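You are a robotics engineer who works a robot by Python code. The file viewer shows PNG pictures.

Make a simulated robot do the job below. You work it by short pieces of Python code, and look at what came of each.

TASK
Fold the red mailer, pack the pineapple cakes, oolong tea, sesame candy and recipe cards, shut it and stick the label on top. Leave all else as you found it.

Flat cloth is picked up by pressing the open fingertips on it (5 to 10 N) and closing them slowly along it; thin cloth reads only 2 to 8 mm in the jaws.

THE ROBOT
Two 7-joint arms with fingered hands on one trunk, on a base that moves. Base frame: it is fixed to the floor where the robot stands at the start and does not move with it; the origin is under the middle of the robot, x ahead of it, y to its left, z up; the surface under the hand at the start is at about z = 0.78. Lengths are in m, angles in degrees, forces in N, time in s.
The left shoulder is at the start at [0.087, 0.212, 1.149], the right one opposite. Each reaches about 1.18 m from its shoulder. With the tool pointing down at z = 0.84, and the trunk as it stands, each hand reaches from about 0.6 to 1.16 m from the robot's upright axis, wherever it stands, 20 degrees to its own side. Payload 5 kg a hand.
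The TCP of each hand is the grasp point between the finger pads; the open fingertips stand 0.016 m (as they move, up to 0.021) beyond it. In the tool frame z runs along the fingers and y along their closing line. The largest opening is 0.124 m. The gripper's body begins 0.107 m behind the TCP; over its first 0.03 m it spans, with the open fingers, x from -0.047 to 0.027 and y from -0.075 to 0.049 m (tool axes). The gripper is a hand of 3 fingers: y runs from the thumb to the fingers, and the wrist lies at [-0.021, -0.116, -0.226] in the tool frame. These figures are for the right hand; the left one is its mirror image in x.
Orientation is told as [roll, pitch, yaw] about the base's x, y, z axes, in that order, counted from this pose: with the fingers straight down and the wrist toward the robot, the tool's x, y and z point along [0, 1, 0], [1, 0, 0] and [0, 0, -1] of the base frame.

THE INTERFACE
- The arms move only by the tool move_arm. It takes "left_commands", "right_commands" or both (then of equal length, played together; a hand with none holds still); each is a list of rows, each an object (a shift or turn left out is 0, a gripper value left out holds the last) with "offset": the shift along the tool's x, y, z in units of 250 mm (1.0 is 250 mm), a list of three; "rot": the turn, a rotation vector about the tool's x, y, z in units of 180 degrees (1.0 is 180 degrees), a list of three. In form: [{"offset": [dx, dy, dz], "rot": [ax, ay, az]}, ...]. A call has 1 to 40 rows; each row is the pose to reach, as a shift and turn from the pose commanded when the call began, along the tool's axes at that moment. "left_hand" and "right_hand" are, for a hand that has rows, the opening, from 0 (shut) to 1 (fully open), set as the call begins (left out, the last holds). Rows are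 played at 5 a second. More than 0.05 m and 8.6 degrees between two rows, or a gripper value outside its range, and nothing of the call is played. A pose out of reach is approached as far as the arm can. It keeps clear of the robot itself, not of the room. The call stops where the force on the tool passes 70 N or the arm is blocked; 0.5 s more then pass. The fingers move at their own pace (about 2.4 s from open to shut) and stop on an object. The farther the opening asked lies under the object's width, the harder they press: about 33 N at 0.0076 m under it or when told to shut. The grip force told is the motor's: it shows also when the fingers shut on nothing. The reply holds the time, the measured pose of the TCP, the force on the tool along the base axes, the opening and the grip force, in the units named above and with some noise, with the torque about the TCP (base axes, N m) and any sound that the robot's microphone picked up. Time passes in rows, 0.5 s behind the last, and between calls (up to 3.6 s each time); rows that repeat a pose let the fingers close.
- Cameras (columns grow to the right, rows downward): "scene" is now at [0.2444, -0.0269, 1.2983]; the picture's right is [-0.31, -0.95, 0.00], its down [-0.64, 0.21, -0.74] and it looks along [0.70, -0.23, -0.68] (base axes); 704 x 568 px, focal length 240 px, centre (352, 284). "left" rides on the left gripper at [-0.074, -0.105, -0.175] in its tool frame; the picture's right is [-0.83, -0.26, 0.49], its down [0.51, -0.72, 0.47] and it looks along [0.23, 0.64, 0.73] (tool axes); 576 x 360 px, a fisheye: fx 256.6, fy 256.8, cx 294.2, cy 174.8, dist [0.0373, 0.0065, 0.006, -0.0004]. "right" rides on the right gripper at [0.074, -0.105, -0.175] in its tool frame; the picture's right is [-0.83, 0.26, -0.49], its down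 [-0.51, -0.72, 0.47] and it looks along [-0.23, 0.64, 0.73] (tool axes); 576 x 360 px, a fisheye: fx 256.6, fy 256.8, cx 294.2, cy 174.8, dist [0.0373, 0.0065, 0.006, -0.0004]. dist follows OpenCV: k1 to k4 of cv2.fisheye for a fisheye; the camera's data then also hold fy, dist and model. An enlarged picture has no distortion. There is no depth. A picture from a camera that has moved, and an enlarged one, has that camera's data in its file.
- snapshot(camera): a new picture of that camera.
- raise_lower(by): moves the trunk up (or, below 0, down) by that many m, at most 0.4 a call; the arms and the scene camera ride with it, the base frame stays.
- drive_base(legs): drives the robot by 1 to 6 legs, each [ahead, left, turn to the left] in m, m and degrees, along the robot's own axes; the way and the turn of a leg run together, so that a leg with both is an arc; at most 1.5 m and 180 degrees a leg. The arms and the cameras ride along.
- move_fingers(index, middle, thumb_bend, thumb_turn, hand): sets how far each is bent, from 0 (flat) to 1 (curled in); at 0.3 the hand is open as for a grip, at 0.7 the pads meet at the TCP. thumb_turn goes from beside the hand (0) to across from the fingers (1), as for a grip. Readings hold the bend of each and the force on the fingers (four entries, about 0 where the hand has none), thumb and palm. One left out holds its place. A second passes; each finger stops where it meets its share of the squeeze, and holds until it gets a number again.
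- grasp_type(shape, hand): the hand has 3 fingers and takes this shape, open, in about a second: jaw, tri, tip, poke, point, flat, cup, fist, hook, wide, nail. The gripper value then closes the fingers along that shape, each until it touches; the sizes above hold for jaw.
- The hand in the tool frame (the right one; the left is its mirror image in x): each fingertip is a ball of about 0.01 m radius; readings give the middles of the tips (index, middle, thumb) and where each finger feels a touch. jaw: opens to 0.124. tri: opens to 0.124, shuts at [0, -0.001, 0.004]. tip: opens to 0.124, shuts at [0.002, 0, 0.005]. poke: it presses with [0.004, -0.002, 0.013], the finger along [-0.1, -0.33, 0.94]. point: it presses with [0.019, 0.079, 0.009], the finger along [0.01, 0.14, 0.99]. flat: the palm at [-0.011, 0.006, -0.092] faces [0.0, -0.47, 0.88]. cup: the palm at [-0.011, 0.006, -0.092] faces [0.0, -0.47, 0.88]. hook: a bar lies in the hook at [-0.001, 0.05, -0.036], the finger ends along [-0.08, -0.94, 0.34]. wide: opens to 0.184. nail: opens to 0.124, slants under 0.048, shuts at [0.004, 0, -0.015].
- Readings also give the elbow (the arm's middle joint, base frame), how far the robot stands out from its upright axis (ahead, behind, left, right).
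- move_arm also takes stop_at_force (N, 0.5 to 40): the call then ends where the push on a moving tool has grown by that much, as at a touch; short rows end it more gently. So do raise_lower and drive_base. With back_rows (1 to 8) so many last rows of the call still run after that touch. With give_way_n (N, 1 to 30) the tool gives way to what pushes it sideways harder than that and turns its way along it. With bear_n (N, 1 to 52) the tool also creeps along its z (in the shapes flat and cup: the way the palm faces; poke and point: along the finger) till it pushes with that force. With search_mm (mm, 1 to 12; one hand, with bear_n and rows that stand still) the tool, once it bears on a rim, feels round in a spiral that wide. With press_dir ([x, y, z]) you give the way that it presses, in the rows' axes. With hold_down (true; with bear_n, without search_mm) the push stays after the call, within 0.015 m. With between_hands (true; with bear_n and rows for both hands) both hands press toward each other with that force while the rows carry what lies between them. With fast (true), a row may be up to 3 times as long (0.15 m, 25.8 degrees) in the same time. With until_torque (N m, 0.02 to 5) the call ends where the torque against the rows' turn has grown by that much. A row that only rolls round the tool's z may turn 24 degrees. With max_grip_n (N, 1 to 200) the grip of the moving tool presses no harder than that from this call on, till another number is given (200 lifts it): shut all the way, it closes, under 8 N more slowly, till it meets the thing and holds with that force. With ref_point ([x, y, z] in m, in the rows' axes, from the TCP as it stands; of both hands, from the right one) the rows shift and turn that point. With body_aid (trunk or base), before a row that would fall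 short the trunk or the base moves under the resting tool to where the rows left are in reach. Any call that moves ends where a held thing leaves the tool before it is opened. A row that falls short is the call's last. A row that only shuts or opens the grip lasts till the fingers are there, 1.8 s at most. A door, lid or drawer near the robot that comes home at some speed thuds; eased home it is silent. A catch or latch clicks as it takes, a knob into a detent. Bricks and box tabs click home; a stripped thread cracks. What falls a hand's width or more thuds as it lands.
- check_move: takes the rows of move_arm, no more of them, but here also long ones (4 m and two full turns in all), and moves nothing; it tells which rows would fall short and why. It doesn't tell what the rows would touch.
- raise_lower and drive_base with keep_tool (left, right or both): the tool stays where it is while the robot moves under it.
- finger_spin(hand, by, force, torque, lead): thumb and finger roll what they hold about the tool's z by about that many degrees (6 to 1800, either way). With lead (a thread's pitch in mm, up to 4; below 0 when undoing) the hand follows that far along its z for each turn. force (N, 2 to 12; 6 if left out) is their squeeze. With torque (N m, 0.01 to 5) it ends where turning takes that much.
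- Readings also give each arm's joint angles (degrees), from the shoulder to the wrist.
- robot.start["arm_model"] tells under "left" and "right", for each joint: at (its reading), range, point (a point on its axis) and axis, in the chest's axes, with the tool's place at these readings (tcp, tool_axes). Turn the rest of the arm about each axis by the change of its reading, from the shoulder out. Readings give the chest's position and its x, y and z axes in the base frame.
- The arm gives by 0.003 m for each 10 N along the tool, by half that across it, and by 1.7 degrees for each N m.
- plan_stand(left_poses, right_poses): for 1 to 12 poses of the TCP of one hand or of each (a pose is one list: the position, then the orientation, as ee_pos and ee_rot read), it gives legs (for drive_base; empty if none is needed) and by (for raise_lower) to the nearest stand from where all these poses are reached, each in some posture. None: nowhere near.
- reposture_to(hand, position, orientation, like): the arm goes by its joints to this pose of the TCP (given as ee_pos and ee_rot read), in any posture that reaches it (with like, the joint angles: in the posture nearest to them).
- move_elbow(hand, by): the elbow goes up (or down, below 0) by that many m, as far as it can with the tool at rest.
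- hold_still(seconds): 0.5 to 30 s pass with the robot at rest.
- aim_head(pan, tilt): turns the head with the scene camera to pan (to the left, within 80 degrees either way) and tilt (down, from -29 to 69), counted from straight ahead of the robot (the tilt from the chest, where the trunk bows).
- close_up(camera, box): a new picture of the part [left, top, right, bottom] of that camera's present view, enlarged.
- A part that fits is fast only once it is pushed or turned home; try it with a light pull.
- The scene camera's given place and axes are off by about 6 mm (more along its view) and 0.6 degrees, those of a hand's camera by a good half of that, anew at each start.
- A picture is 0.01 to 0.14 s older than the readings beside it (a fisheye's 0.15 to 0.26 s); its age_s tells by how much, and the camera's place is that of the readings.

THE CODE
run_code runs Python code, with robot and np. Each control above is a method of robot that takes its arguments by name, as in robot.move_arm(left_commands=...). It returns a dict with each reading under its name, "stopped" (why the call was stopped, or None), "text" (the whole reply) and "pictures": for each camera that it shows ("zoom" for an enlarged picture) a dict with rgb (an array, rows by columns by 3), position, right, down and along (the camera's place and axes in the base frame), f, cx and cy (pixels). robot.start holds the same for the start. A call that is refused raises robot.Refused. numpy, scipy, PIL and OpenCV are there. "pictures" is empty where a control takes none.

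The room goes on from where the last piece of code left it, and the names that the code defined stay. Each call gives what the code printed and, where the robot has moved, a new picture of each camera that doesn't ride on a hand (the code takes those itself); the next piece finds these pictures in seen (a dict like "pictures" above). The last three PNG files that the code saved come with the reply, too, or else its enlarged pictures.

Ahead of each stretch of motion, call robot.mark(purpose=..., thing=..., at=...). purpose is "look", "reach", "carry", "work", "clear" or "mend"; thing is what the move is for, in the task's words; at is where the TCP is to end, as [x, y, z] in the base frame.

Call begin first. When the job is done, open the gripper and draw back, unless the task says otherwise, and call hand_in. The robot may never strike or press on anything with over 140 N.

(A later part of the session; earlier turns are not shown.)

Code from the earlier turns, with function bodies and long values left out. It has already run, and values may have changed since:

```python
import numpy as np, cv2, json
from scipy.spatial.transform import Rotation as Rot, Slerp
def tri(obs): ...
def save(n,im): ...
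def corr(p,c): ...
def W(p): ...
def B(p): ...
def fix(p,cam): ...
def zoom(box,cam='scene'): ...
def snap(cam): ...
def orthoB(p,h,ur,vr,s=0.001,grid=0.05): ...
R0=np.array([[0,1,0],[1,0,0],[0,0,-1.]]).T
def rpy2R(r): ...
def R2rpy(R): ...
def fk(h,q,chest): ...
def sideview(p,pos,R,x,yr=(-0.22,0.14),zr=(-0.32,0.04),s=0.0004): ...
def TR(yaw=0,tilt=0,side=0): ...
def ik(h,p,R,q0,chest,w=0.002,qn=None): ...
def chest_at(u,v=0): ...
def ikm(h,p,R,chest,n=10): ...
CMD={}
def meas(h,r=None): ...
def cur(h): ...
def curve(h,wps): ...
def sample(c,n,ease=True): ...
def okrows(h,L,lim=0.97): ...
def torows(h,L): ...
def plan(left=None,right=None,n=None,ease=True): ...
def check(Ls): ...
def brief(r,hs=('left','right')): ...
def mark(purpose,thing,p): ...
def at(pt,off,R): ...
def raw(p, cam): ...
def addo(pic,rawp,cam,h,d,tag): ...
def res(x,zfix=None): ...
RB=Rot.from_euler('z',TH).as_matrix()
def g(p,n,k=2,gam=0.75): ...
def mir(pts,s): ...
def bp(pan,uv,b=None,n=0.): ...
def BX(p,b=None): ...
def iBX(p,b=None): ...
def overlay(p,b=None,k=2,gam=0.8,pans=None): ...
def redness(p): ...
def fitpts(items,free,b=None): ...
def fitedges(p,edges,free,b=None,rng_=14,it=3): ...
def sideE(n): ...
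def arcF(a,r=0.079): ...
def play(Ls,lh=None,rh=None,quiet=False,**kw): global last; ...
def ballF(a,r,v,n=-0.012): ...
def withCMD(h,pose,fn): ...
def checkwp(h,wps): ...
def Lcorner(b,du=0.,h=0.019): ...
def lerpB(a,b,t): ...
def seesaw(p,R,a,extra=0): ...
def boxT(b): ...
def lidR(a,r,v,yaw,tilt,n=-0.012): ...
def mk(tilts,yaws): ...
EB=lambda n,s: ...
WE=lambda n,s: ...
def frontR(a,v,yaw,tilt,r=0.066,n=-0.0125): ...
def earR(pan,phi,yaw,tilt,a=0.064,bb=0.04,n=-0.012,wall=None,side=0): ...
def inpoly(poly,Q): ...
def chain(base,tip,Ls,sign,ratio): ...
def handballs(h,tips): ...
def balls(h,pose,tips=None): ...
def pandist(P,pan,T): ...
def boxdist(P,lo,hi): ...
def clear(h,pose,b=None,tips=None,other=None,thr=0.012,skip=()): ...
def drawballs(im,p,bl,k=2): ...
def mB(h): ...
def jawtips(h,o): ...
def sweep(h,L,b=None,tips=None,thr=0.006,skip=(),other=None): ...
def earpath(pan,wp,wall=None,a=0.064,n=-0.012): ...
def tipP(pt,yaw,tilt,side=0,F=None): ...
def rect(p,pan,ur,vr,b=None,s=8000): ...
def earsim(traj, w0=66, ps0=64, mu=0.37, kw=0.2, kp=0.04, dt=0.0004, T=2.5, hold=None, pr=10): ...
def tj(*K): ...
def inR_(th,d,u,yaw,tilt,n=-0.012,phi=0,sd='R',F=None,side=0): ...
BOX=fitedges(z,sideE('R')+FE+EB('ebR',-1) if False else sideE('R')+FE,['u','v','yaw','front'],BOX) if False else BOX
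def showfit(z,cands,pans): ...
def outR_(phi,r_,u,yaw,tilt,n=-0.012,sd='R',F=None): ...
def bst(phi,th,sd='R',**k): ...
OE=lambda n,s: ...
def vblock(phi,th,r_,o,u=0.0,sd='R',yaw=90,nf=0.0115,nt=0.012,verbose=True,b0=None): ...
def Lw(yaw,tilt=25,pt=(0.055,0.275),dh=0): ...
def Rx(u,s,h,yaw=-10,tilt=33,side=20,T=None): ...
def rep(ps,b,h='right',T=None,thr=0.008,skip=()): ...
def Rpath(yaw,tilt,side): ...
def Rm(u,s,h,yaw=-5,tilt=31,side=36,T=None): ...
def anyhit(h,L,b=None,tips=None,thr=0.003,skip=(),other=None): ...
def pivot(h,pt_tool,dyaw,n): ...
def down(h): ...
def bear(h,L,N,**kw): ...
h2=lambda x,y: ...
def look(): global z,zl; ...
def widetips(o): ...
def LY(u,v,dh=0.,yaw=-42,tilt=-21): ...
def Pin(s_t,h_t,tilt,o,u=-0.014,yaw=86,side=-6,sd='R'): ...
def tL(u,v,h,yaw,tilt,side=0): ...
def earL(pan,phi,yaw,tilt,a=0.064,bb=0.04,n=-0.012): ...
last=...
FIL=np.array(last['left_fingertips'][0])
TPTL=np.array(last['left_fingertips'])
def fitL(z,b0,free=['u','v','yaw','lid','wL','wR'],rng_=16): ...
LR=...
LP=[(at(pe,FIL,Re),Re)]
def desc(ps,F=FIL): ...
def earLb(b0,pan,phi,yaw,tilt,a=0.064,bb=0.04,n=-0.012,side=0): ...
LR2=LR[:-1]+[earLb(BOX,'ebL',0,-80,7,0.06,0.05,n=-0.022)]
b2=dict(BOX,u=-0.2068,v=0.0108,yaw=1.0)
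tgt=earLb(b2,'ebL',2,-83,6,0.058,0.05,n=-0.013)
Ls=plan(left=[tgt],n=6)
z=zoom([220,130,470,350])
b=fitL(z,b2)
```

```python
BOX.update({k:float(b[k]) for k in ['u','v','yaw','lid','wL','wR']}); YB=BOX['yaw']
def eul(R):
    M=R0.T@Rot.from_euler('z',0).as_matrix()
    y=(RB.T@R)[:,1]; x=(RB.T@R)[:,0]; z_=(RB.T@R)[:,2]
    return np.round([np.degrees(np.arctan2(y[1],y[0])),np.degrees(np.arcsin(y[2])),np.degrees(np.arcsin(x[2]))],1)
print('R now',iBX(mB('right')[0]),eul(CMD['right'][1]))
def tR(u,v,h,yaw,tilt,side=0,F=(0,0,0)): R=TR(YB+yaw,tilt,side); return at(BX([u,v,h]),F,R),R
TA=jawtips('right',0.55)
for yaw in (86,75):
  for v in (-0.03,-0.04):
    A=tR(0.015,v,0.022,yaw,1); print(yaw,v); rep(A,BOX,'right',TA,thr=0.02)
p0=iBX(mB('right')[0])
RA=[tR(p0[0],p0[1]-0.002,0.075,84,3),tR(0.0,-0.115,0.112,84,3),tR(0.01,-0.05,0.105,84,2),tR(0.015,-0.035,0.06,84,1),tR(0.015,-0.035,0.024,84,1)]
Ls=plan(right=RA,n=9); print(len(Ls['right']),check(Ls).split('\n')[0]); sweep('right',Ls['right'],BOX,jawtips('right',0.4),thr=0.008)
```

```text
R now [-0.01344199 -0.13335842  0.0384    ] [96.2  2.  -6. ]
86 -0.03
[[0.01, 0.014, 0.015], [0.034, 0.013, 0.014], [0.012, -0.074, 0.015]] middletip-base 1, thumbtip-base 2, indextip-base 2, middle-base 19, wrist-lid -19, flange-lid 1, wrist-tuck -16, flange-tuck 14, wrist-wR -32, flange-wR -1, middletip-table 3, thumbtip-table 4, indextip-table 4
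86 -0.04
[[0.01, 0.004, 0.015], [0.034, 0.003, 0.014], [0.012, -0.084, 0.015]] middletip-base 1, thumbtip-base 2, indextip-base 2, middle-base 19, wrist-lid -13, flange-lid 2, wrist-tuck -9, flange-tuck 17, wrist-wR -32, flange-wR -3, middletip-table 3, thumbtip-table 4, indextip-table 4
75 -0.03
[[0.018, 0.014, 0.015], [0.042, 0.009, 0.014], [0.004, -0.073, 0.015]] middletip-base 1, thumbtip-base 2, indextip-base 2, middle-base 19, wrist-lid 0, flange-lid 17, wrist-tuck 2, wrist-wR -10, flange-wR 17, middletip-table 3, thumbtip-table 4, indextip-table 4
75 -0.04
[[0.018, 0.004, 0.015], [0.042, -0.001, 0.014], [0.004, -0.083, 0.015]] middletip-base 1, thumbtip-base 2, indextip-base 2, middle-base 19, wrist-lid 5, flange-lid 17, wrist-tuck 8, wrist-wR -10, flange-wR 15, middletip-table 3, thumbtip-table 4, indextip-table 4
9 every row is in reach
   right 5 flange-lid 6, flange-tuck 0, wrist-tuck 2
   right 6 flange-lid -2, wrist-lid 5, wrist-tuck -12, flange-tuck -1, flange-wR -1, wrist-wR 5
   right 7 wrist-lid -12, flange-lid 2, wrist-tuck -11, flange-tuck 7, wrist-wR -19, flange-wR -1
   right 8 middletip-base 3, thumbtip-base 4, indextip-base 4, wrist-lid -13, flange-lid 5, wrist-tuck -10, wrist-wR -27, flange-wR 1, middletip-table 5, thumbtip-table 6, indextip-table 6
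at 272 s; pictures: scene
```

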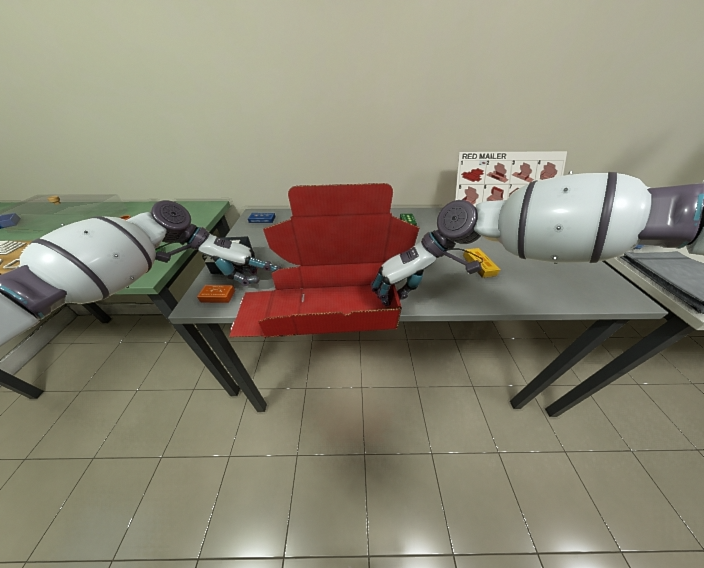

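```python
for yaw,side in ((86,-14),(86,-18),(75,-12),(65,-8)):
    A=tR(0.01,-0.035,0.022,yaw,1,side); print(yaw,side,checkwp('right',[A])); rep(A,BOX,'right',TA,thr=0.02)
T1=jawtips('right',1.0); bE=dict(BOX,efL=64,ebL=64,lid=2)
for tilt,side in ((17,-10),(17,-15),(28,-15)):
    Bp=tR(-0.005,0.045,0.0135,90,tilt,side,T1[2]); print('B',tilt,side,checkwp('right',[Bp])); rep(Bp,bE,'right',T1,thr=0.02)
```

```text
86 -14 every row is in reach
[[0.007, 0.009, 0.013], [0.03, 0.008, 0.018], [0.009, -0.079, 0.015]] indextip-base 0, thumbtip-base 2, middletip-base 5, index-base 19, indextip-table 2, thumbtip-table 4, middletip-table 7
86 -18 every row is in reach
[[0.008, 0.009, 0.013], [0.031, 0.008, 0.019], [0.009, -0.079, 0.015]] indextip-base 0, thumbtip-base 2, middletip-base 7, index-base 18, indextip-table 2, thumbtip-table 4, middletip-table 9
75 -12 every row is in reach
[[0.015, 0.009, 0.013], [0.038, 0.003, 0.017], [-0.0, -0.078, 0.015]] indextip-base 1, thumbtip-base 2, middletip-base 5, index-base 20, indextip-table 3, thumbtip-table 4, middletip-table 7
65 -8 every row is in reach
[[0.022, 0.008, 0.014], [0.044, -0.002, 0.016], [-0.008, -0.075, 0.015]] indextip-base 1, thumbtip-base 2, middletip-base 4, indextip-table 3, thumbtip-table 4, middletip-table 6
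B 17 -10 right hand would fall short: row 1 (row 1: joint 1, 2 at its end (1 is at the shoulder); short by 0.017 m and 1.0 degrees; another posture of the arm reaches the last pose; with body_aid the robot looks for a place from which the rows are in reach)
[[-0.013, 0.182, 0.052], [0.011, 0.183, 0.055], [-0.005, 0.045, 0.013]] thumbtip-base 0, thumb-base 20, index-efL 2, indextip-efL 3, middle-efL 19, middletip-efL 20, middletip-ebL 8, middle-ebL 12, thumbtip-table 2
B 17 -15 right hand would fall short: row 1 (row 1: joint 1, 2 at its end (1 is at the shoulder); short by 0.004 m and 0.0 degrees; another posture of the arm reaches the last pose; with body_aid the robot looks for a place from which the rows are in reach)
[[-0.013, 0.182, 0.051], [0.011, 0.182, 0.056], [-0.005, 0.045, 0.014]] thumbtip-base 0, thumb-base 19, index-efL 2, indextip-efL 4, middle-efL 18, middletip-efL 19, middletip-ebL 8, middle-ebL 12, thumbtip-table 2
B 28 -15 every row is in reach
[[-0.013, 0.173, 0.077], [0.011, 0.172, 0.082], [-0.005, 0.045, 0.013]] thumbtip-base 0, thumb-base 18, indextip-efL 1, index-efL 11, middletip-efL 19, middletip-ebL 5, indextip-ebL 20, thumbtip-table 2
at 272 s; pictures: scene
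```

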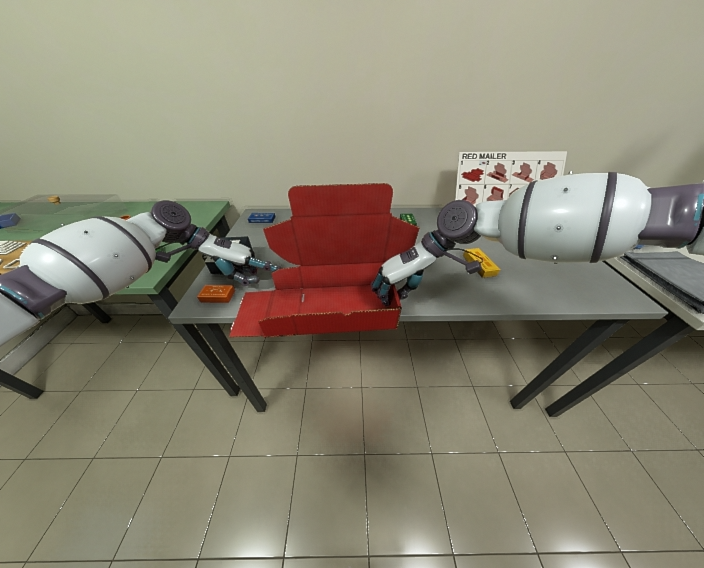

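```python
import types
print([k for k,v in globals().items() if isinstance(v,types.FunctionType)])
AM=robot.start['arm_model']
for h in ('left','right'):
    print(h, {k:(v if k!='joints' else None) for k,v in AM[h].items()} if isinstance(AM[h],dict) else AM[h])
print([k for k in last.keys()])
```

```text
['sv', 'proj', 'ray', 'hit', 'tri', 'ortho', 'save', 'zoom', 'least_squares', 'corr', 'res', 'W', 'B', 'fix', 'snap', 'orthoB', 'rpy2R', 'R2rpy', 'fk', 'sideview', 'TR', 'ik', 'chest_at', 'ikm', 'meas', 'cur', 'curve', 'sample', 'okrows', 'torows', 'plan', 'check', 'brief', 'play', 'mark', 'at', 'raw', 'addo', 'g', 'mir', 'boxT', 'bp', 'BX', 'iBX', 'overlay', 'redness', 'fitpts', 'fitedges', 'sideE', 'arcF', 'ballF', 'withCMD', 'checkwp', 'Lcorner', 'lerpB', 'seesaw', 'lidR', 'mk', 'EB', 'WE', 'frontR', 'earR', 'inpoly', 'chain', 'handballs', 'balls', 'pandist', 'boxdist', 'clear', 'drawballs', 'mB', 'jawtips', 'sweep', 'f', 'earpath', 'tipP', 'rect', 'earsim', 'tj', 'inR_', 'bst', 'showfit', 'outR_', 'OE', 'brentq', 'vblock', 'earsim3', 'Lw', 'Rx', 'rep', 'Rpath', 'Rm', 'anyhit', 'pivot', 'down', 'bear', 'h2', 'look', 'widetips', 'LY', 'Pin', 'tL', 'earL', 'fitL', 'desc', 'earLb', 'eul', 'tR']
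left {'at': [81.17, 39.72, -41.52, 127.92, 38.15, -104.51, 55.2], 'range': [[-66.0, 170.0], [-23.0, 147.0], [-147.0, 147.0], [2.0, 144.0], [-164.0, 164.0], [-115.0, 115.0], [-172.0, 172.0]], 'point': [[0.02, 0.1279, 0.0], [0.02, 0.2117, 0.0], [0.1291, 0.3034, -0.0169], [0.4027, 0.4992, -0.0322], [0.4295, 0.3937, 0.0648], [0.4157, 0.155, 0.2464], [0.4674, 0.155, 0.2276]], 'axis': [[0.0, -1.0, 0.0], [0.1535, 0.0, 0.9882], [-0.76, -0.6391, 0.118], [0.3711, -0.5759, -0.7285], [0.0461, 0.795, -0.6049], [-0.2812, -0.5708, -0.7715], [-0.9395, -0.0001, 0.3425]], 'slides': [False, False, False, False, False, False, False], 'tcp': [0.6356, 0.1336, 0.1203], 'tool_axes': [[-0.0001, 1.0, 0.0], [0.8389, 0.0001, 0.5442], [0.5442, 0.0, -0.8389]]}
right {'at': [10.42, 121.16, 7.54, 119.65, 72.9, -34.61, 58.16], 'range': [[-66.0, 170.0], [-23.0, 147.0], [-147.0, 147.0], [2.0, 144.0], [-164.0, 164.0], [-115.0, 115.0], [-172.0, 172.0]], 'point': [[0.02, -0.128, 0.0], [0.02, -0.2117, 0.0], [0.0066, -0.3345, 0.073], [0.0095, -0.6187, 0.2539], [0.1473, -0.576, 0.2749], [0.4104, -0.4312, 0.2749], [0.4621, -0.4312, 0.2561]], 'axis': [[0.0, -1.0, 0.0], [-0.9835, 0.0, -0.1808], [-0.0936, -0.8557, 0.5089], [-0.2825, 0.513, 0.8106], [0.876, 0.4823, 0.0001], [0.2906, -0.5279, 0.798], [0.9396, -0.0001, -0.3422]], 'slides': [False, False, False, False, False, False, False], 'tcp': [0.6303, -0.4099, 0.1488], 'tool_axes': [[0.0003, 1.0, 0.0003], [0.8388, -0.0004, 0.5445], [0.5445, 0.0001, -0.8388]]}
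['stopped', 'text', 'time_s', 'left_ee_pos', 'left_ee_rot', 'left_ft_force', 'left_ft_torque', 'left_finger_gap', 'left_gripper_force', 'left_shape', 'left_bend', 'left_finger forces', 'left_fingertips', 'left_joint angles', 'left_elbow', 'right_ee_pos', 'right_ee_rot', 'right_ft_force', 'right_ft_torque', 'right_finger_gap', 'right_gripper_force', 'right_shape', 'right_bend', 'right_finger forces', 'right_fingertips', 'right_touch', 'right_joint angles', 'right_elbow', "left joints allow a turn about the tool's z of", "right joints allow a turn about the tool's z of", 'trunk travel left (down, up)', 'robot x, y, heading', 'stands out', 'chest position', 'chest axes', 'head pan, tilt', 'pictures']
at 272 s; pictures: none, as the robot has not moved
```

```python
def chest(): return np.array(last['chest position']),np.array(last['chest axes']).T
def family(h,pose,q0=None,step=6,n=70,ch=None,show=3):
    ch=ch or chest(); p,R=W(pose[0]),pose[1]; q0=np.array(last[h+'_joint angles'] if q0 is None else q0,float)
    q,e,er=ik(h,p,R,q0,ch); lo,hi=np.array(AM[h]['range']).T
    def J(q):
        a,b,P=fk(h,q,ch); out=[]
        for i in range(7):
            d=q.copy(); d[i]+=0.01; a2,b2,_=fk(h,d,ch); out.append(np.r_[(a2-a),Rot.from_matrix(b2@b.T).as_rotvec()]/0.01)
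        return np.array(out).T
    res={}
    for sgn in (1,-1):
        qq=q.copy(); prev=None; L=[]
        for k in range(n):
            v=np.linalg.svd(J(qq))[2][-1]
            if prev is None: v=v*np.sign(v[0] if abs(v[0])>1e-3 else v[2])*sgn
            elif v@prev<0: v=-v
            prev=v; qn=qq+v*step; q2,e,er=ik(h,p,R,qn,ch,qn=qn)
            if e>0.002 or er>1 or np.linalg.norm(q2-qq)<0.5: break
            qq=q2; L.append(qq)
        res[sgn]=L
    allq=res[-1][::-1]+[q]+res[1]
    for i,x in enumerate(allq):
        if i%show==0 or x is q: print('   ','*' if x is q else ' ',np.round(x).astype(int).tolist(),'margin %d'%min((x-lo).min(),(hi-x).min()),'elbow',np.round(B(fk(h,x,ch)[2][3]),2))
    return allq
p_,R_,_=fk('right',last['right_joint angles'],chest()); print(B(p_),mB('right')[0])
print('now'); _=family('right',mB('right'))
A=tR(0.01,-0.035,0.022,86,1,-14); Bp=tR(-0.005,0.045,0.0135,90,17,-15,T1[2])
print('A'); _=family('right',A)
print('B'); _=family('right',Bp,q0=[0,100,20,90,80,-40,-60])
```

```text
[-0.21427333 -0.12094284  0.03737677] [-0.21568884 -0.1215422   0.0384    ]
now
      [-63, 130, 85, 100, 114, -53, -60] margin 3 elbow [-0.51 -0.56  0.33]
      [-55, 131, 75, 100, 120, -48, -63] margin 10 elbow [-0.51 -0.55  0.37]
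    * [-47, 133, 63, 100, 129, -43, -68] margin 13 elbow [-0.5  -0.54  0.41]
      [-40, 136, 53, 100, 139, -38, -75] margin 10 elbow [-0.49 -0.52  0.45]
      [-34, 140, 44, 100, 150, -35, -83] margin 6 elbow [-0.48 -0.5   0.49]
      [-30, 144, 37, 100, 161, -33, -91] margin 3 elbow [-0.48 -0.48  0.52]
A
      [-63, 138, 83, 103, 93, -41, -37] margin 3 elbow [-0.47 -0.51  0.32]
      [-57, 139, 75, 103, 97, -36, -38] margin 7 elbow [-0.46 -0.5   0.36]
    * [-48, 142, 63, 103, 105, -29, -40] margin 5 elbow [-0.45 -0.49  0.41]
      [-43, 144, 56, 103, 112, -24, -44] margin 3 elbow [-0.45 -0.47  0.44]
B
    * [-63, 144, 77, 106, 97, -14, -38] margin 3 elbow [-0.44 -0.47  0.31]
at 272 s; pictures: none, as the robot has not moved
```

```python
def chs(du=0,dv=0,dyaw=0):
    cp,cR=chest(); c=np.r_[last['robot x, y, heading'][:2],0]; Q=Rot.from_euler('z',dyaw,degrees=True).as_matrix()
    return c+Q@(cp-c)+RB@[du,dv,0],Q@cR
for du,dv,dy in ((0,0.1,0),(0,0.16,0),(0,0.2,0),(-0.05,0.15,0),(0,0,12),(0.0,0.1,8)):
    print('--',du,dv,dy)
    for nm,ps in (('A',A),('B',Bp)):
        import io,contextlib
        with contextlib.redirect_stdout(io.StringIO()): Q_=family('right',ps,ch=chs(du,dv,dy))
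        lo,hi=np.array(AM['right']['range']).T; m=[min((x-lo).min(),(hi-x).min()) for x in Q_]; i=int(np.argmax(m)); print(nm,len(Q_),np.round(Q_[i]).astype(int).tolist(),round(m[i]))
for side,tilt in ((-20,17),(-25,17),(-20,22),(-30,17)):
    ps=tR(-0.005,0.045,0.0135,90,tilt,side,T1[2])
    with contextlib.redirect_stdout(io.StringIO()): Q_=family('right',ps)
    m=[min((x-lo).min(),(hi-x).min()) for x in Q_]; i=int(np.argmax(m)); print(side,tilt,len(Q_),np.round(Q_[i]).astype(int).tolist(),round(m[i])); rep(ps,bE,'right',T1,thr=0.015)
```

```text
-- 0 0.1 0
A 19 [-49, 131, 64, 104, 112, -33, -55] 16
B 13 [-56, 138, 70, 105, 124, -21, -63] 9
-- 0 0.16 0
A 18 [-46, 127, 60, 103, 121, -34, -66] 20
B 12 [-52, 133, 65, 106, 138, -22, -78] 14
-- 0 0.2 0
A 18 [-44, 124, 57, 102, 126, -35, -73] 22
B 12 [-49, 130, 60, 105, 148, -24, -89] 16
-- -0.05 0.15 0
A 17 [-48, 132, 63, 95, 125, -36, -70] 15
B 10 [-55, 137, 68, 97, 142, -26, -81] 10
-- 0 0 12
A 24 [-43, 125, 56, 111, 99, -27, -36] 22
B 20 [-52, 133, 65, 110, 101, -13, -35] 14
-- 0.0 0.1 8
A 21 [-41, 121, 55, 108, 113, -30, -55] 25
B 15 [-48, 129, 59, 110, 134, -15, -71] 18
-20 17 1 [-63, 144, 77, 107, 81, -13, -25] 3
[[-0.013, 0.183, 0.051], [0.011, 0.182, 0.057], [-0.005, 0.045, 0.014]] thumbtip-base 1, index-efL 2, indextip-efL 4, middletip-ebL 8, middle-ebL 13, thumbtip-table 3
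-25 17 1 [-63, 144, 76, 109, 62, -13, -9] 3
[[-0.012, 0.183, 0.05], [0.01, 0.182, 0.059], [-0.005, 0.045, 0.013]] thumbtip-base 0, index-efL 3, indextip-efL 5, middletip-ebL 7, middle-ebL 14, thumbtip-table 2
-20 22 1 [-63, 144, 77, 106, 93, -12, -36] 3
[[-0.013, 0.179, 0.063], [0.011, 0.178, 0.069], [-0.005, 0.045, 0.013]] thumbtip-base 0, indextip-efL 1, index-efL 3, middletip-ebL 4, thumbtip-table 2
-30 17 1 [-60, 144, 68, 110, 161, 7, -111] 3
[[-0.012, 0.183, 0.05], [0.01, 0.181, 0.06], [-0.005, 0.045, 0.013]] thumbtip-base 0, thumb-front 14, index-efL 2, indextip-efL 6, middle-efL 15, middletip-ebL 7, thumbtip-table 2
at 272 s; pictures: none, as the robot has not moved
```

```python
def best(h,ps,ch=None,q0=None):
    with contextlib.redirect_stdout(io.StringIO()): Q_=family(h,ps,ch=ch,q0=q0,step=10,n=30)
    lo,hi=np.array(AM[h]['range']).T; m=[min((x-lo).min(),(hi-x).min()) for x in Q_]; i=int(np.argmax(m))
    a,b_,P=fk(h,Q_[i],ch or chest()); return np.round(Q_[i]).astype(int).tolist(),round(m[i]),round(float(np.linalg.norm(a-W(ps[0]))),3),np.round(B(P[3]),2).tolist()
KL={'eb0':earL('ebL',2,-83,6,0.058,0.05),'eb131':earL('ebL',131,-80,4,0.064,0.044),'lid':tL(0.1,0.09,0.23,-50,15),'ef0':earL('efL',0,-70,6,0.064,0.044),'ef130':earL('efL',130,-98,4,0.064,0.044),
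 'fl4':inR_(0,0.05,-0.06,-55,44,-0.026,4,'L',FIL),'fl84':inR_(0,0.05,-0.05,-74,22,-0.012,84,'L',FIL),
 'vb1':vblock(50,65,0.045,0.7,sd='L',verbose=False),'vb2':vblock(90,104,0.05,0.44,sd='L',verbose=False),'pin':Pin(0.1455,0.05,4,0.44,sd='L')}
for du,dv,dy in ((0,0,0),(0,0.1,8),(0,0.06,10)):
    print('--',du,dv,dy); ch=chs(du,dv,dy)
    for k,ps in KL.items(): print('  ',k,*best('left',ps,ch))
    print('  RA',*best('right',A,ch)); print('  RB',*best('right',Bp,ch))
```

```text
-- 0 0 0
   eb0 [97, 54, -66, 77, 114, -69, -68] 46 0.0 [-0.56, 0.58, 0.24]
   eb131 [111, 59, -90, 96, 114, -50, -53] 48 0.0 [-0.57, 0.6, 0.31]
   lid [138, 65, -109, 112, 94, -30, -1] 32 0.0 [-0.61, 0.63, 0.41]
   ef0 [128, 82, -116, 118, 113, -37, -48] 26 0.0 [-0.73, 0.68, 0.36]
   ef130 [101, 56, -76, 94, 115, -66, -67] 49 0.0 [-0.56, 0.59, 0.26]
   fl4 [23, 36, 10, 96, 116, -60, -83] 48 0.0 [-0.87, 0.5, -0.02]
   fl84 [79, 74, -54, 108, 127, -48, -64] 36 0.0 [-0.71, 0.66, 0.27]
   vb1 [53, 15, 6, 76, 139, -90, -80] 25 0.0 [-0.65, 0.34, -0.05]
   vb2 [78, 49, -43, 97, 115, -64, -60] 47 0.0 [-0.58, 0.55, 0.15]
   pin [130, 54, -110, 108, 113, -38, -44] 36 0.0 [-0.53, 0.57, 0.39]
  RA [-57, 139, 76, 103, 96, -37, -37] 8 0.0 [-0.46, -0.5, 0.35]
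  RB [-63, 144, 77, 106, 97, -14, -38] 3 0.01 [-0.44, -0.47, 0.31]
-- 0 0.1 8
   eb0 [102, 38, -73, 77, 109, -65, -60] 50 0.0 [-0.54, 0.64, 0.23]
   eb131 [113, 40, -93, 94, 108, -47, -42] 50 0.0 [-0.53, 0.65, 0.3]
   lid [131, 45, -101, 109, 80, -32, 17] 35 0.0 [-0.55, 0.68, 0.41]
   ef0 [129, 60, -118, 120, 101, -28, -28] 24 0.0 [-0.66, 0.75, 0.38]
   ef130 [106, 38, -82, 91, 111, -63, -59] 52 0.0 [-0.53, 0.64, 0.25]
   fl4 [35, 40, -17, 101, 116, -43, -81] 43 0.0 [-0.86, 0.63, -0.0]
   fl84 [115, 58, -96, 110, 129, -33, -59] 34 0.0 [-0.64, 0.74, 0.32]
   vb1 [57, 7, -9, 75, 136, -84, -85] 28 0.0 [-0.65, 0.4, -0.05]
   vb2 [90, 34, -60, 94, 111, -57, -55] 50 0.0 [-0.55, 0.61, 0.15]
   pin [126, 33, -105, 102, 105, -37, -33] 42 0.0 [-0.49, 0.61, 0.38]
  RA [-41, 121, 55, 108, 113, -30, -55] 25 0.0 [-0.5, -0.45, 0.42]
  RB [-48, 129, 59, 110, 133, -15, -70] 18 0.0 [-0.45, -0.4, 0.4]
-- 0 0.06 10
   eb0 [106, 38, -79, 73, 115, -64, -65] 49 0.0 [-0.55, 0.61, 0.25]
   eb131 [113, 40, -93, 92, 111, -49, -47] 52 0.0 [-0.55, 0.63, 0.3]
   lid [131, 46, -102, 107, 87, -31, 9] 37 0.0 [-0.58, 0.66, 0.41]
   ef0 [130, 61, -119, 117, 109, -30, -38] 27 0.0 [-0.69, 0.72, 0.38]
   ef130 [105, 38, -81, 89, 112, -66, -63] 49 0.0 [-0.55, 0.61, 0.25]
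   fl4 [36, 36, -12, 98, 113, -51, -80] 46 0.0 [-0.87, 0.57, -0.02]
   fl84 [103, 58, -80, 107, 124, -42, -58] 37 0.0 [-0.68, 0.71, 0.27]
   vb1 [59, 8, -9, 72, 137, -86, -85] 27 0.0 [-0.65, 0.38, -0.05]
   vb2 [86, 32, -53, 92, 109, -64, -56] 51 0.0 [-0.57, 0.57, 0.13]
   pin [126, 34, -104, 101, 109, -39, -39] 43 0.0 [-0.51, 0.59, 0.38]
  RA [-40, 123, 52, 110, 109, -27, -48] 24 0.0 [-0.47, -0.47, 0.43]
  RB [-47, 131, 59, 110, 126, -12, -60] 16 0.0 [-0.42, -0.42, 0.4]
at 272 s; pictures: none, as the robot has not moved
```

```python
mark('reach','left side of the red mailer',mB('right')[0])
pl,pr=mB('left')[0],mB('right')[0]
r=robot.drive_base(legs=[[0.005,0.10,8]],keep_tool='both'); last=r
print(r['stopped'],r['robot x, y, heading'],B(np.r_[r['robot x, y, heading'][:2],0]))
brief(r)
for h in ('left','right'): CMD[h]=meas(h)
```

```text
None [-0.1878, -0.2327, 22.2] [-0.93093219  0.09861293 -0.78      ]
t 274.3 stopped: None
left tcp [-0.1167  0.3199  0.0105] err [-0.0048  0.0049  0.0016] F [ 0.   0.4 -0.5] gap 0.0672 grip 0.0 ff [0.1, 0.0, 0.0, 0.0, 0.1, 0.0] q [102, 36, -71, 73, 109, -68, -62]
    tips [[-0.1147, 0.2045, 0.0524], [-0.1055, 0.3378, 0.0782], [-0.1382, 0.2827, 0.051]] elbow [-0.53  0.63  0.23]
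right tcp [-0.2141 -0.1137  0.038 ] err [ 0.0033  0.0074 -0.0024] F [-0.   0.2  0.2] gap 0.0137 grip 9.9 ff [3.1, 2.1, 0.1, 0.0, 5.0, 0.0] q [-45, 114, 61, 101, 129, -50, -76]
    tips [[-0.2237, -0.0962, 0.0328], [-0.2016, -0.0949, 0.0361], [-0.2137, -0.1212, 0.0358]] elbow [-0.54 -0.49  0.4 ]
  > right_touch: [[0.0089, 0.0101, 0.0037], [-0.0153, 0.0096, 0.0028], [0.0002, 0.0001, 0.0022]]
at 274 s; pictures: scene
```

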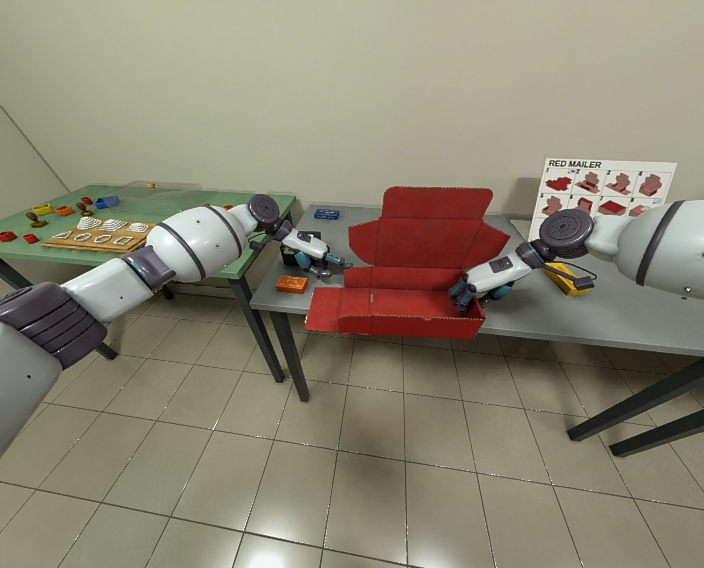

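```python
ZB=[270,165,540,365]
z=zoom(ZB); b=fitL(z,dict(BOX,v=BOX['v']+0.007)); g(z,'a.png')
BOX.update({k:float(b[k]) for k in ['u','v','yaw','lid','wL','wR']}); YB=BOX['yaw']
p0=iBX(mB('right')[0]); print(p0,eul(CMD['right'][1]))
A=tR(0.01,-0.035,0.026,86,1,-14)
RA=[tR(p0[0],p0[1]-0.002,0.08,90,3,-9),tR(-0.008,-0.12,0.114,88,3,-12),tR(0.0,-0.06,0.112,86,2,-15),tR(0.008,-0.036,0.07,86,1,-15),A]
Ls=plan(right=RA,n=9); print(len(Ls['right']),check(Ls).split('\n')[0]); sweep('right',Ls['right'],BOX,jawtips('right',0.3),thr=0.008); print(); sweep('right',Ls['right'],BOX,jawtips('right',0.55),thr=0.008)
```

```text
{'u': -0.2098, 'v': 0.019, 'yaw': 4.3278, 'lid': 8.7526, 'wL': -2.6882, 'wR': 10.7501} 108 of 108 med px 0.26
[-0.01433362 -0.13195536  0.038     ] [96.8  1.7 -6.1]
9 every row is in reach
   right 8 indextip-base 5, thumbtip-base 6, indextip-table 7

   right 8 indextip-base 4, thumbtip-base 6, indextip-table 6, thumbtip-table 8
at 274 s; pictures: scene, a.png
```

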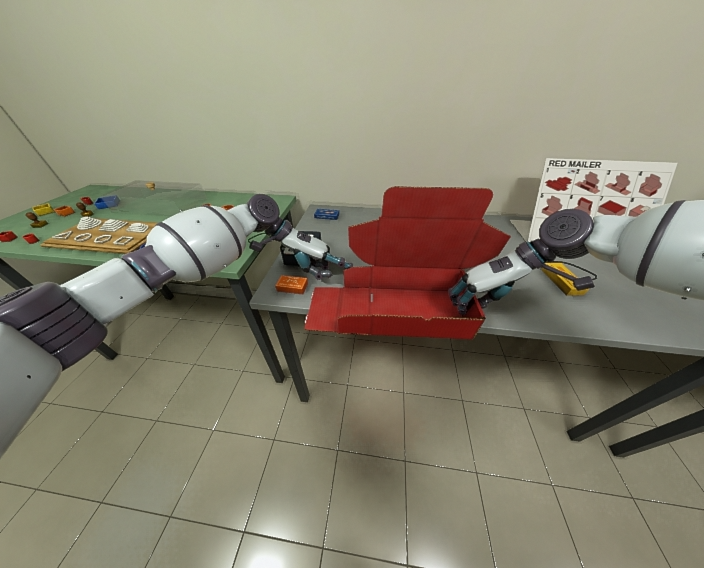

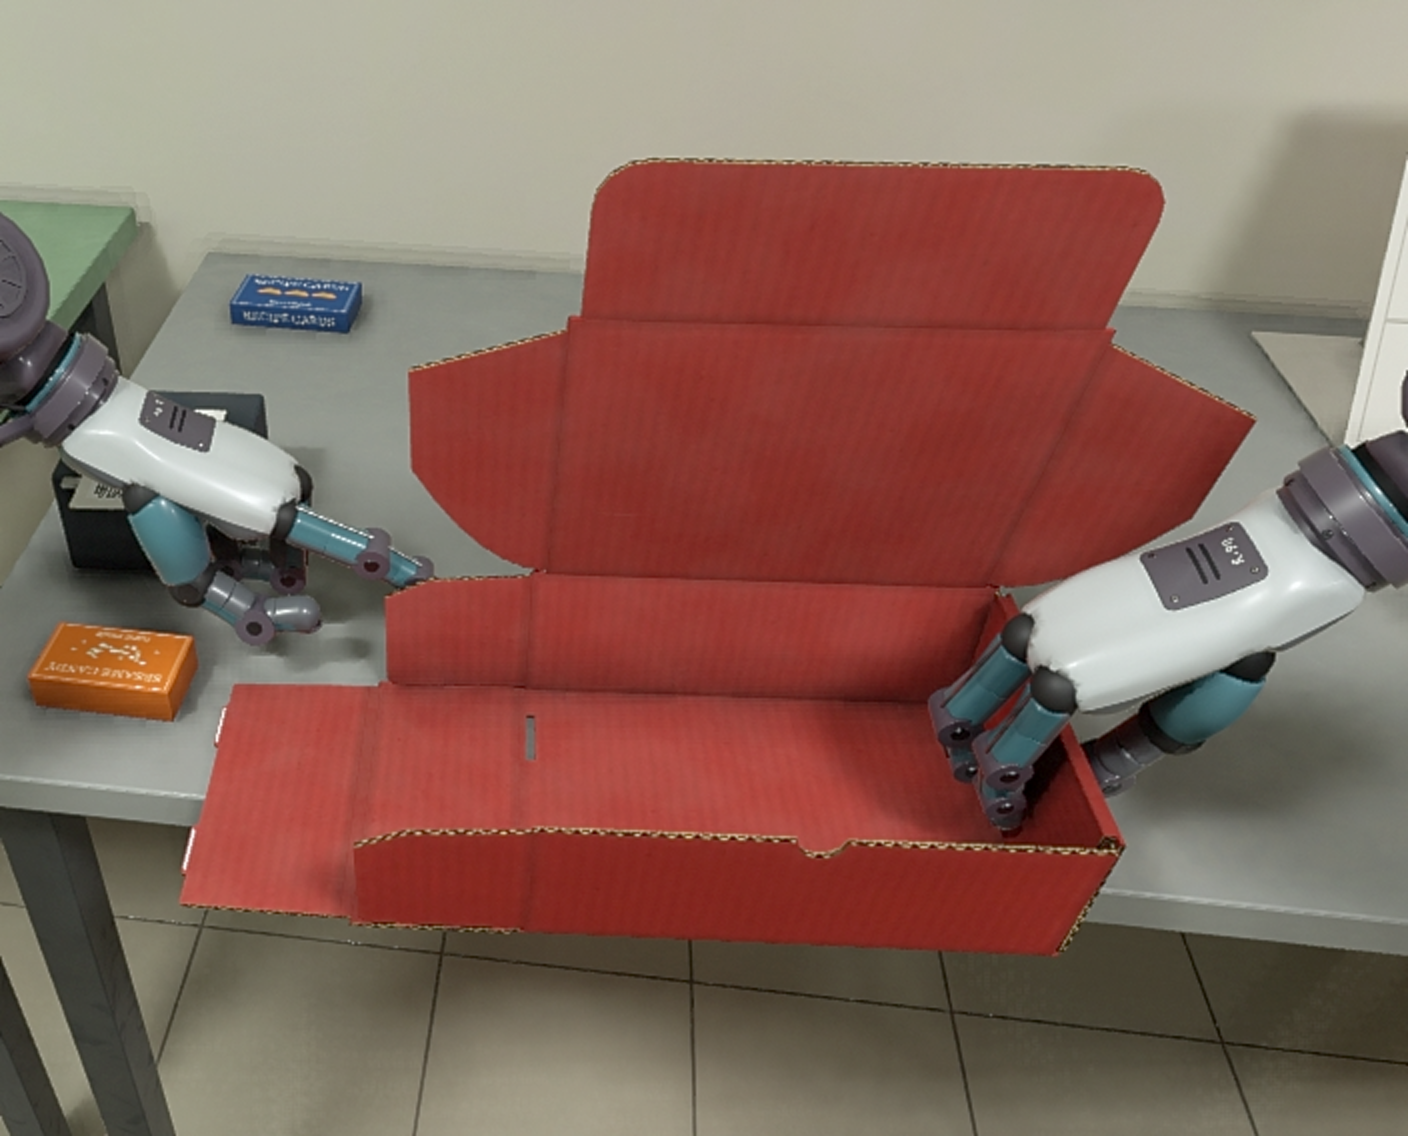

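```python
Ls['right']=[(CMD['right'][0]+[0,0,0.001],CMD['right'][1])]+Ls['right']
mark('reach','floor of the red mailer',A[0])
r=play(Ls,rh=0.55,max_grip_n=40)
if not r['stopped']:
    mark('work','floor of the red mailer',A[0]-[0,0,0.005])
    r=bear('right',[CMD['right']]*3,25)
z=zoom(ZB); b=fitL(z,BOX); g(z,'a.png')
```

```text
t 276.8 stopped: None
right tcp [-0.1978 -0.0176  0.0272] err [-0.0006 -0.0024  0.0012] F [ 0.6 -0.4 -0.2] gap 0.0679 grip 0.1 ff [0.0, 0.0, 0.0, 0.1, 0.1, 0.0] q [-43, 121, 57, 108, 113, -31, -56]
    tips [[-0.2056, 0.0272, 0.0212], [-0.1819, 0.0267, 0.0268], [-0.1962, -0.0622, 0.0232]] elbow [-0.5  -0.45  0.42]
  > right joints allow a turn about the tool's z of: [10.0, -160.0]
t 277.8 stopped: None
right tcp [-0.1981 -0.0156  0.0201] err [-0.0009 -0.0005 -0.0059] F [-1.5 -2.  19.6] gap 0.0676 grip 0.1 ff [8.7, 0.0, 0.0, 0.0, 11.9, 0.0] q [-44, 121, 57, 108, 113, -30, -56]
    tips [[-0.2047, 0.0273, 0.0143], [-0.1822, 0.0287, 0.0201], [-0.1961, -0.0601, 0.0166]] elbow [-0.49 -0.45  0.41]
  > left_mean force: [-0.01, -0.1, 0.28]
  > right_mean force: [-0.41, -0.63, 9.13]
  > right_still pressing with: 25
  > right_touch: [[0.0135, 0.0455, 0.0162], -, [0.0039, -0.0512, 0.0156]]
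  > right joints allow a turn about the tool's z of: [10.0, -160.0]
{'u': -0.2119, 'v': 0.0196, 'yaw': 3.6355, 'lid': 9.018, 'wL': -2.0809, 'wR': 11.3414} 95 of 108 med px 0.28
at 278 s; pictures: scene, a.png
```

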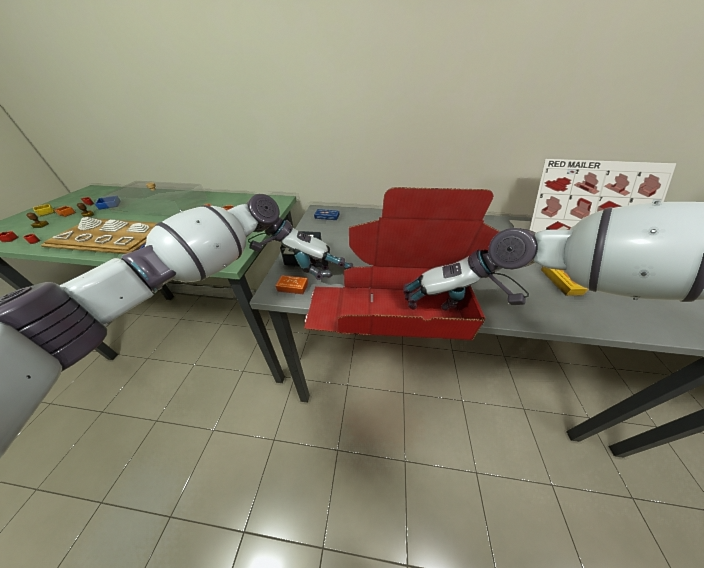

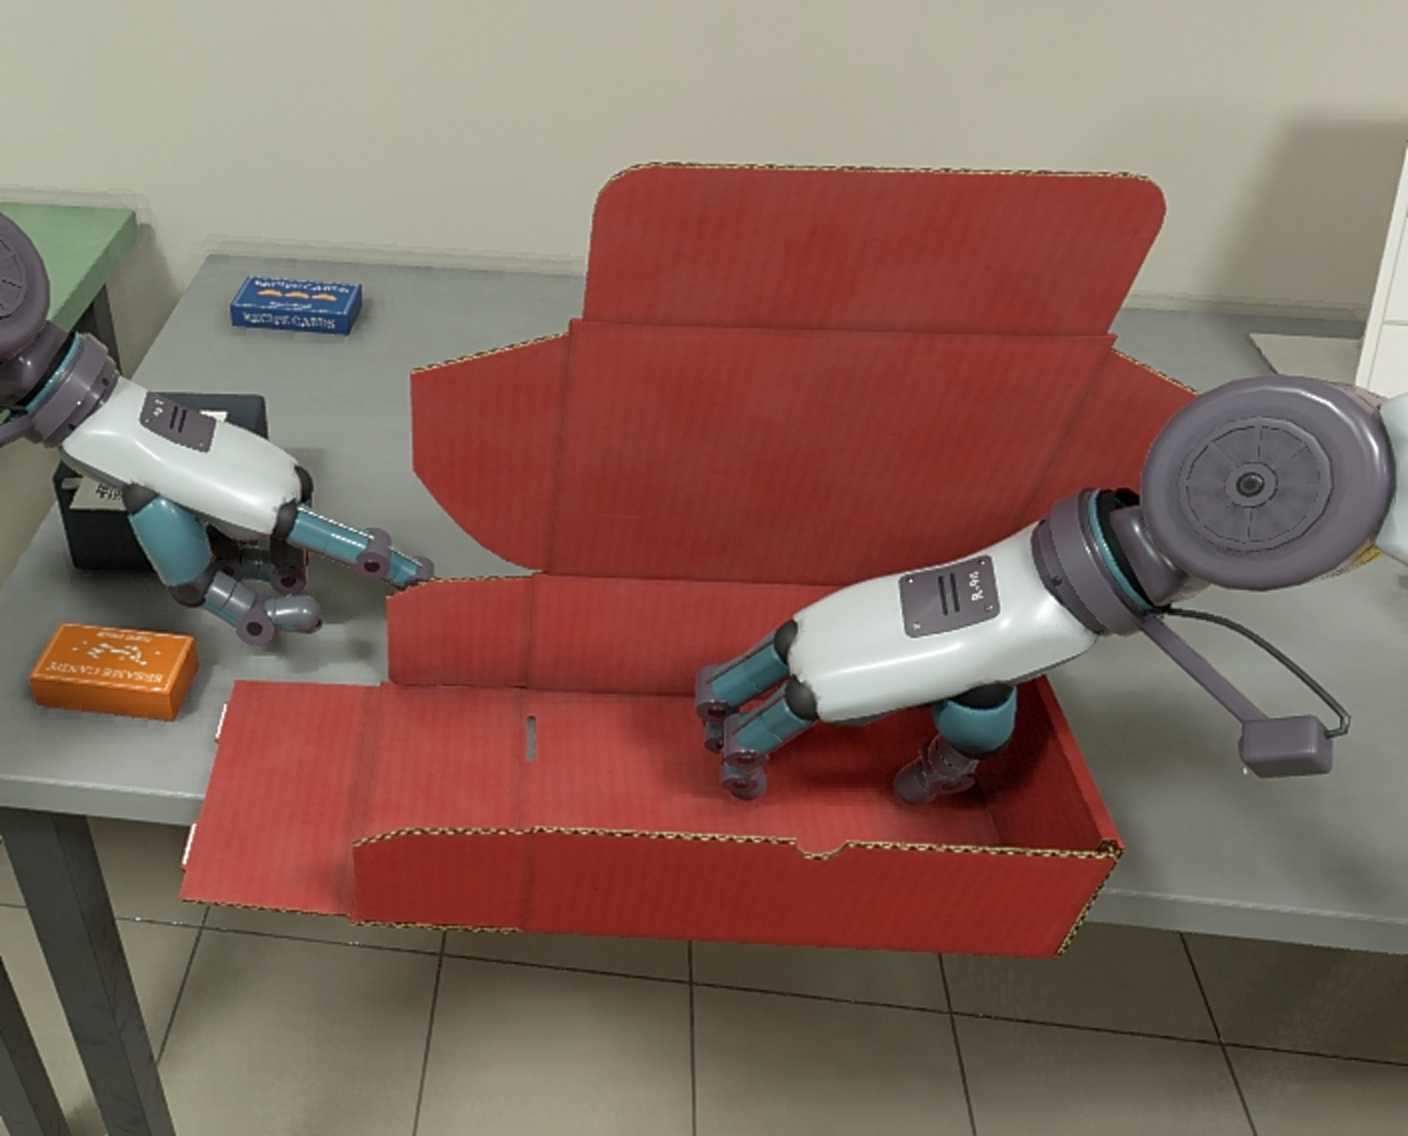

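```python
BOX.update({k:float(b[k]) for k in ['u','v','yaw','lid','wL','wR']}); YB=BOX['yaw']
OR=balls('right',mB('right'))
S=[(4,-83,6,0.060),(25,-83,6,0.062),(50,-82,6,0.063),(75,-81,5,0.064),(100,-80,5,0.064),(118,-80,4,0.064),(131,-80,4,0.064)]
wps=[]
for phi,yaw,tilt,a in S:
    ps=earL('ebL',phi,yaw,tilt,a,0.045); wps.append(ps); print(phi,desc(ps),clear('left',ps,dict(BOX,ebL=phi),TPTL,thr=0.012,other=OR))
Ls=plan(left=wps,n=12); print(len(Ls['left']),check(Ls).split('\n')[0])
if not anyhit('left',Ls['left'],BOX,TPTL,skip=('ebL',),other=OR):
    mark('work','back-left ear of the red mailer',wps[-1][0]); r=play(Ls)
    z=zoom(ZB); g(z,'a.png'); pr_=snap('right'); g(pr_,'b.png')
```

```text
4 [0.096 0.188 0.047] index-ebL -2, indextip-ebL -1
25 [0.073 0.189 0.047] indextip-ebL 0, index-ebL 2
50 [0.047 0.177 0.047] indextip-ebL 0, index-ebL 6
75 [0.029 0.156 0.048] indextip-ebL 0, index-ebL 9
100 [0.023 0.128 0.048] indextip-ebL 0, index-ebL 10
118 [0.026 0.108 0.048] indextip-ebL 0, index-ebL 9
131 [0.032 0.095 0.047] indextip-ebL 0, index-ebL 8
12 every row is in reach
t 281.4 stopped: None
left tcp [-0.2006  0.2332  0.0082] err [-0.0018 -0.0001 -0.0003] F [ 0.   0.4 -0.3] gap 0.0681 grip 0.1 ff [0.4, 0.1, 0.1, 0.0, 0.0, 0.0] q [100, 39, -75, 94, 97, -58, -40]
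    tips [[-0.1935, 0.1148, 0.0466], [-0.1908, 0.2496, 0.0765], [-0.219, 0.1931, 0.0474]] elbow [-0.55  0.65  0.22]
  > left_touch: [[-0.0148, 0.131, -0.031], -, -]
  > right_still pressing with: 25
  > right_touch: [[0.0127, 0.0459, 0.0165], -, [0.0055, -0.0496, 0.0161]]
  > left joints allow a turn about the tool's z of: [150.0, -190.0]
at 282 s; pictures: scene, a.png, b.png
```

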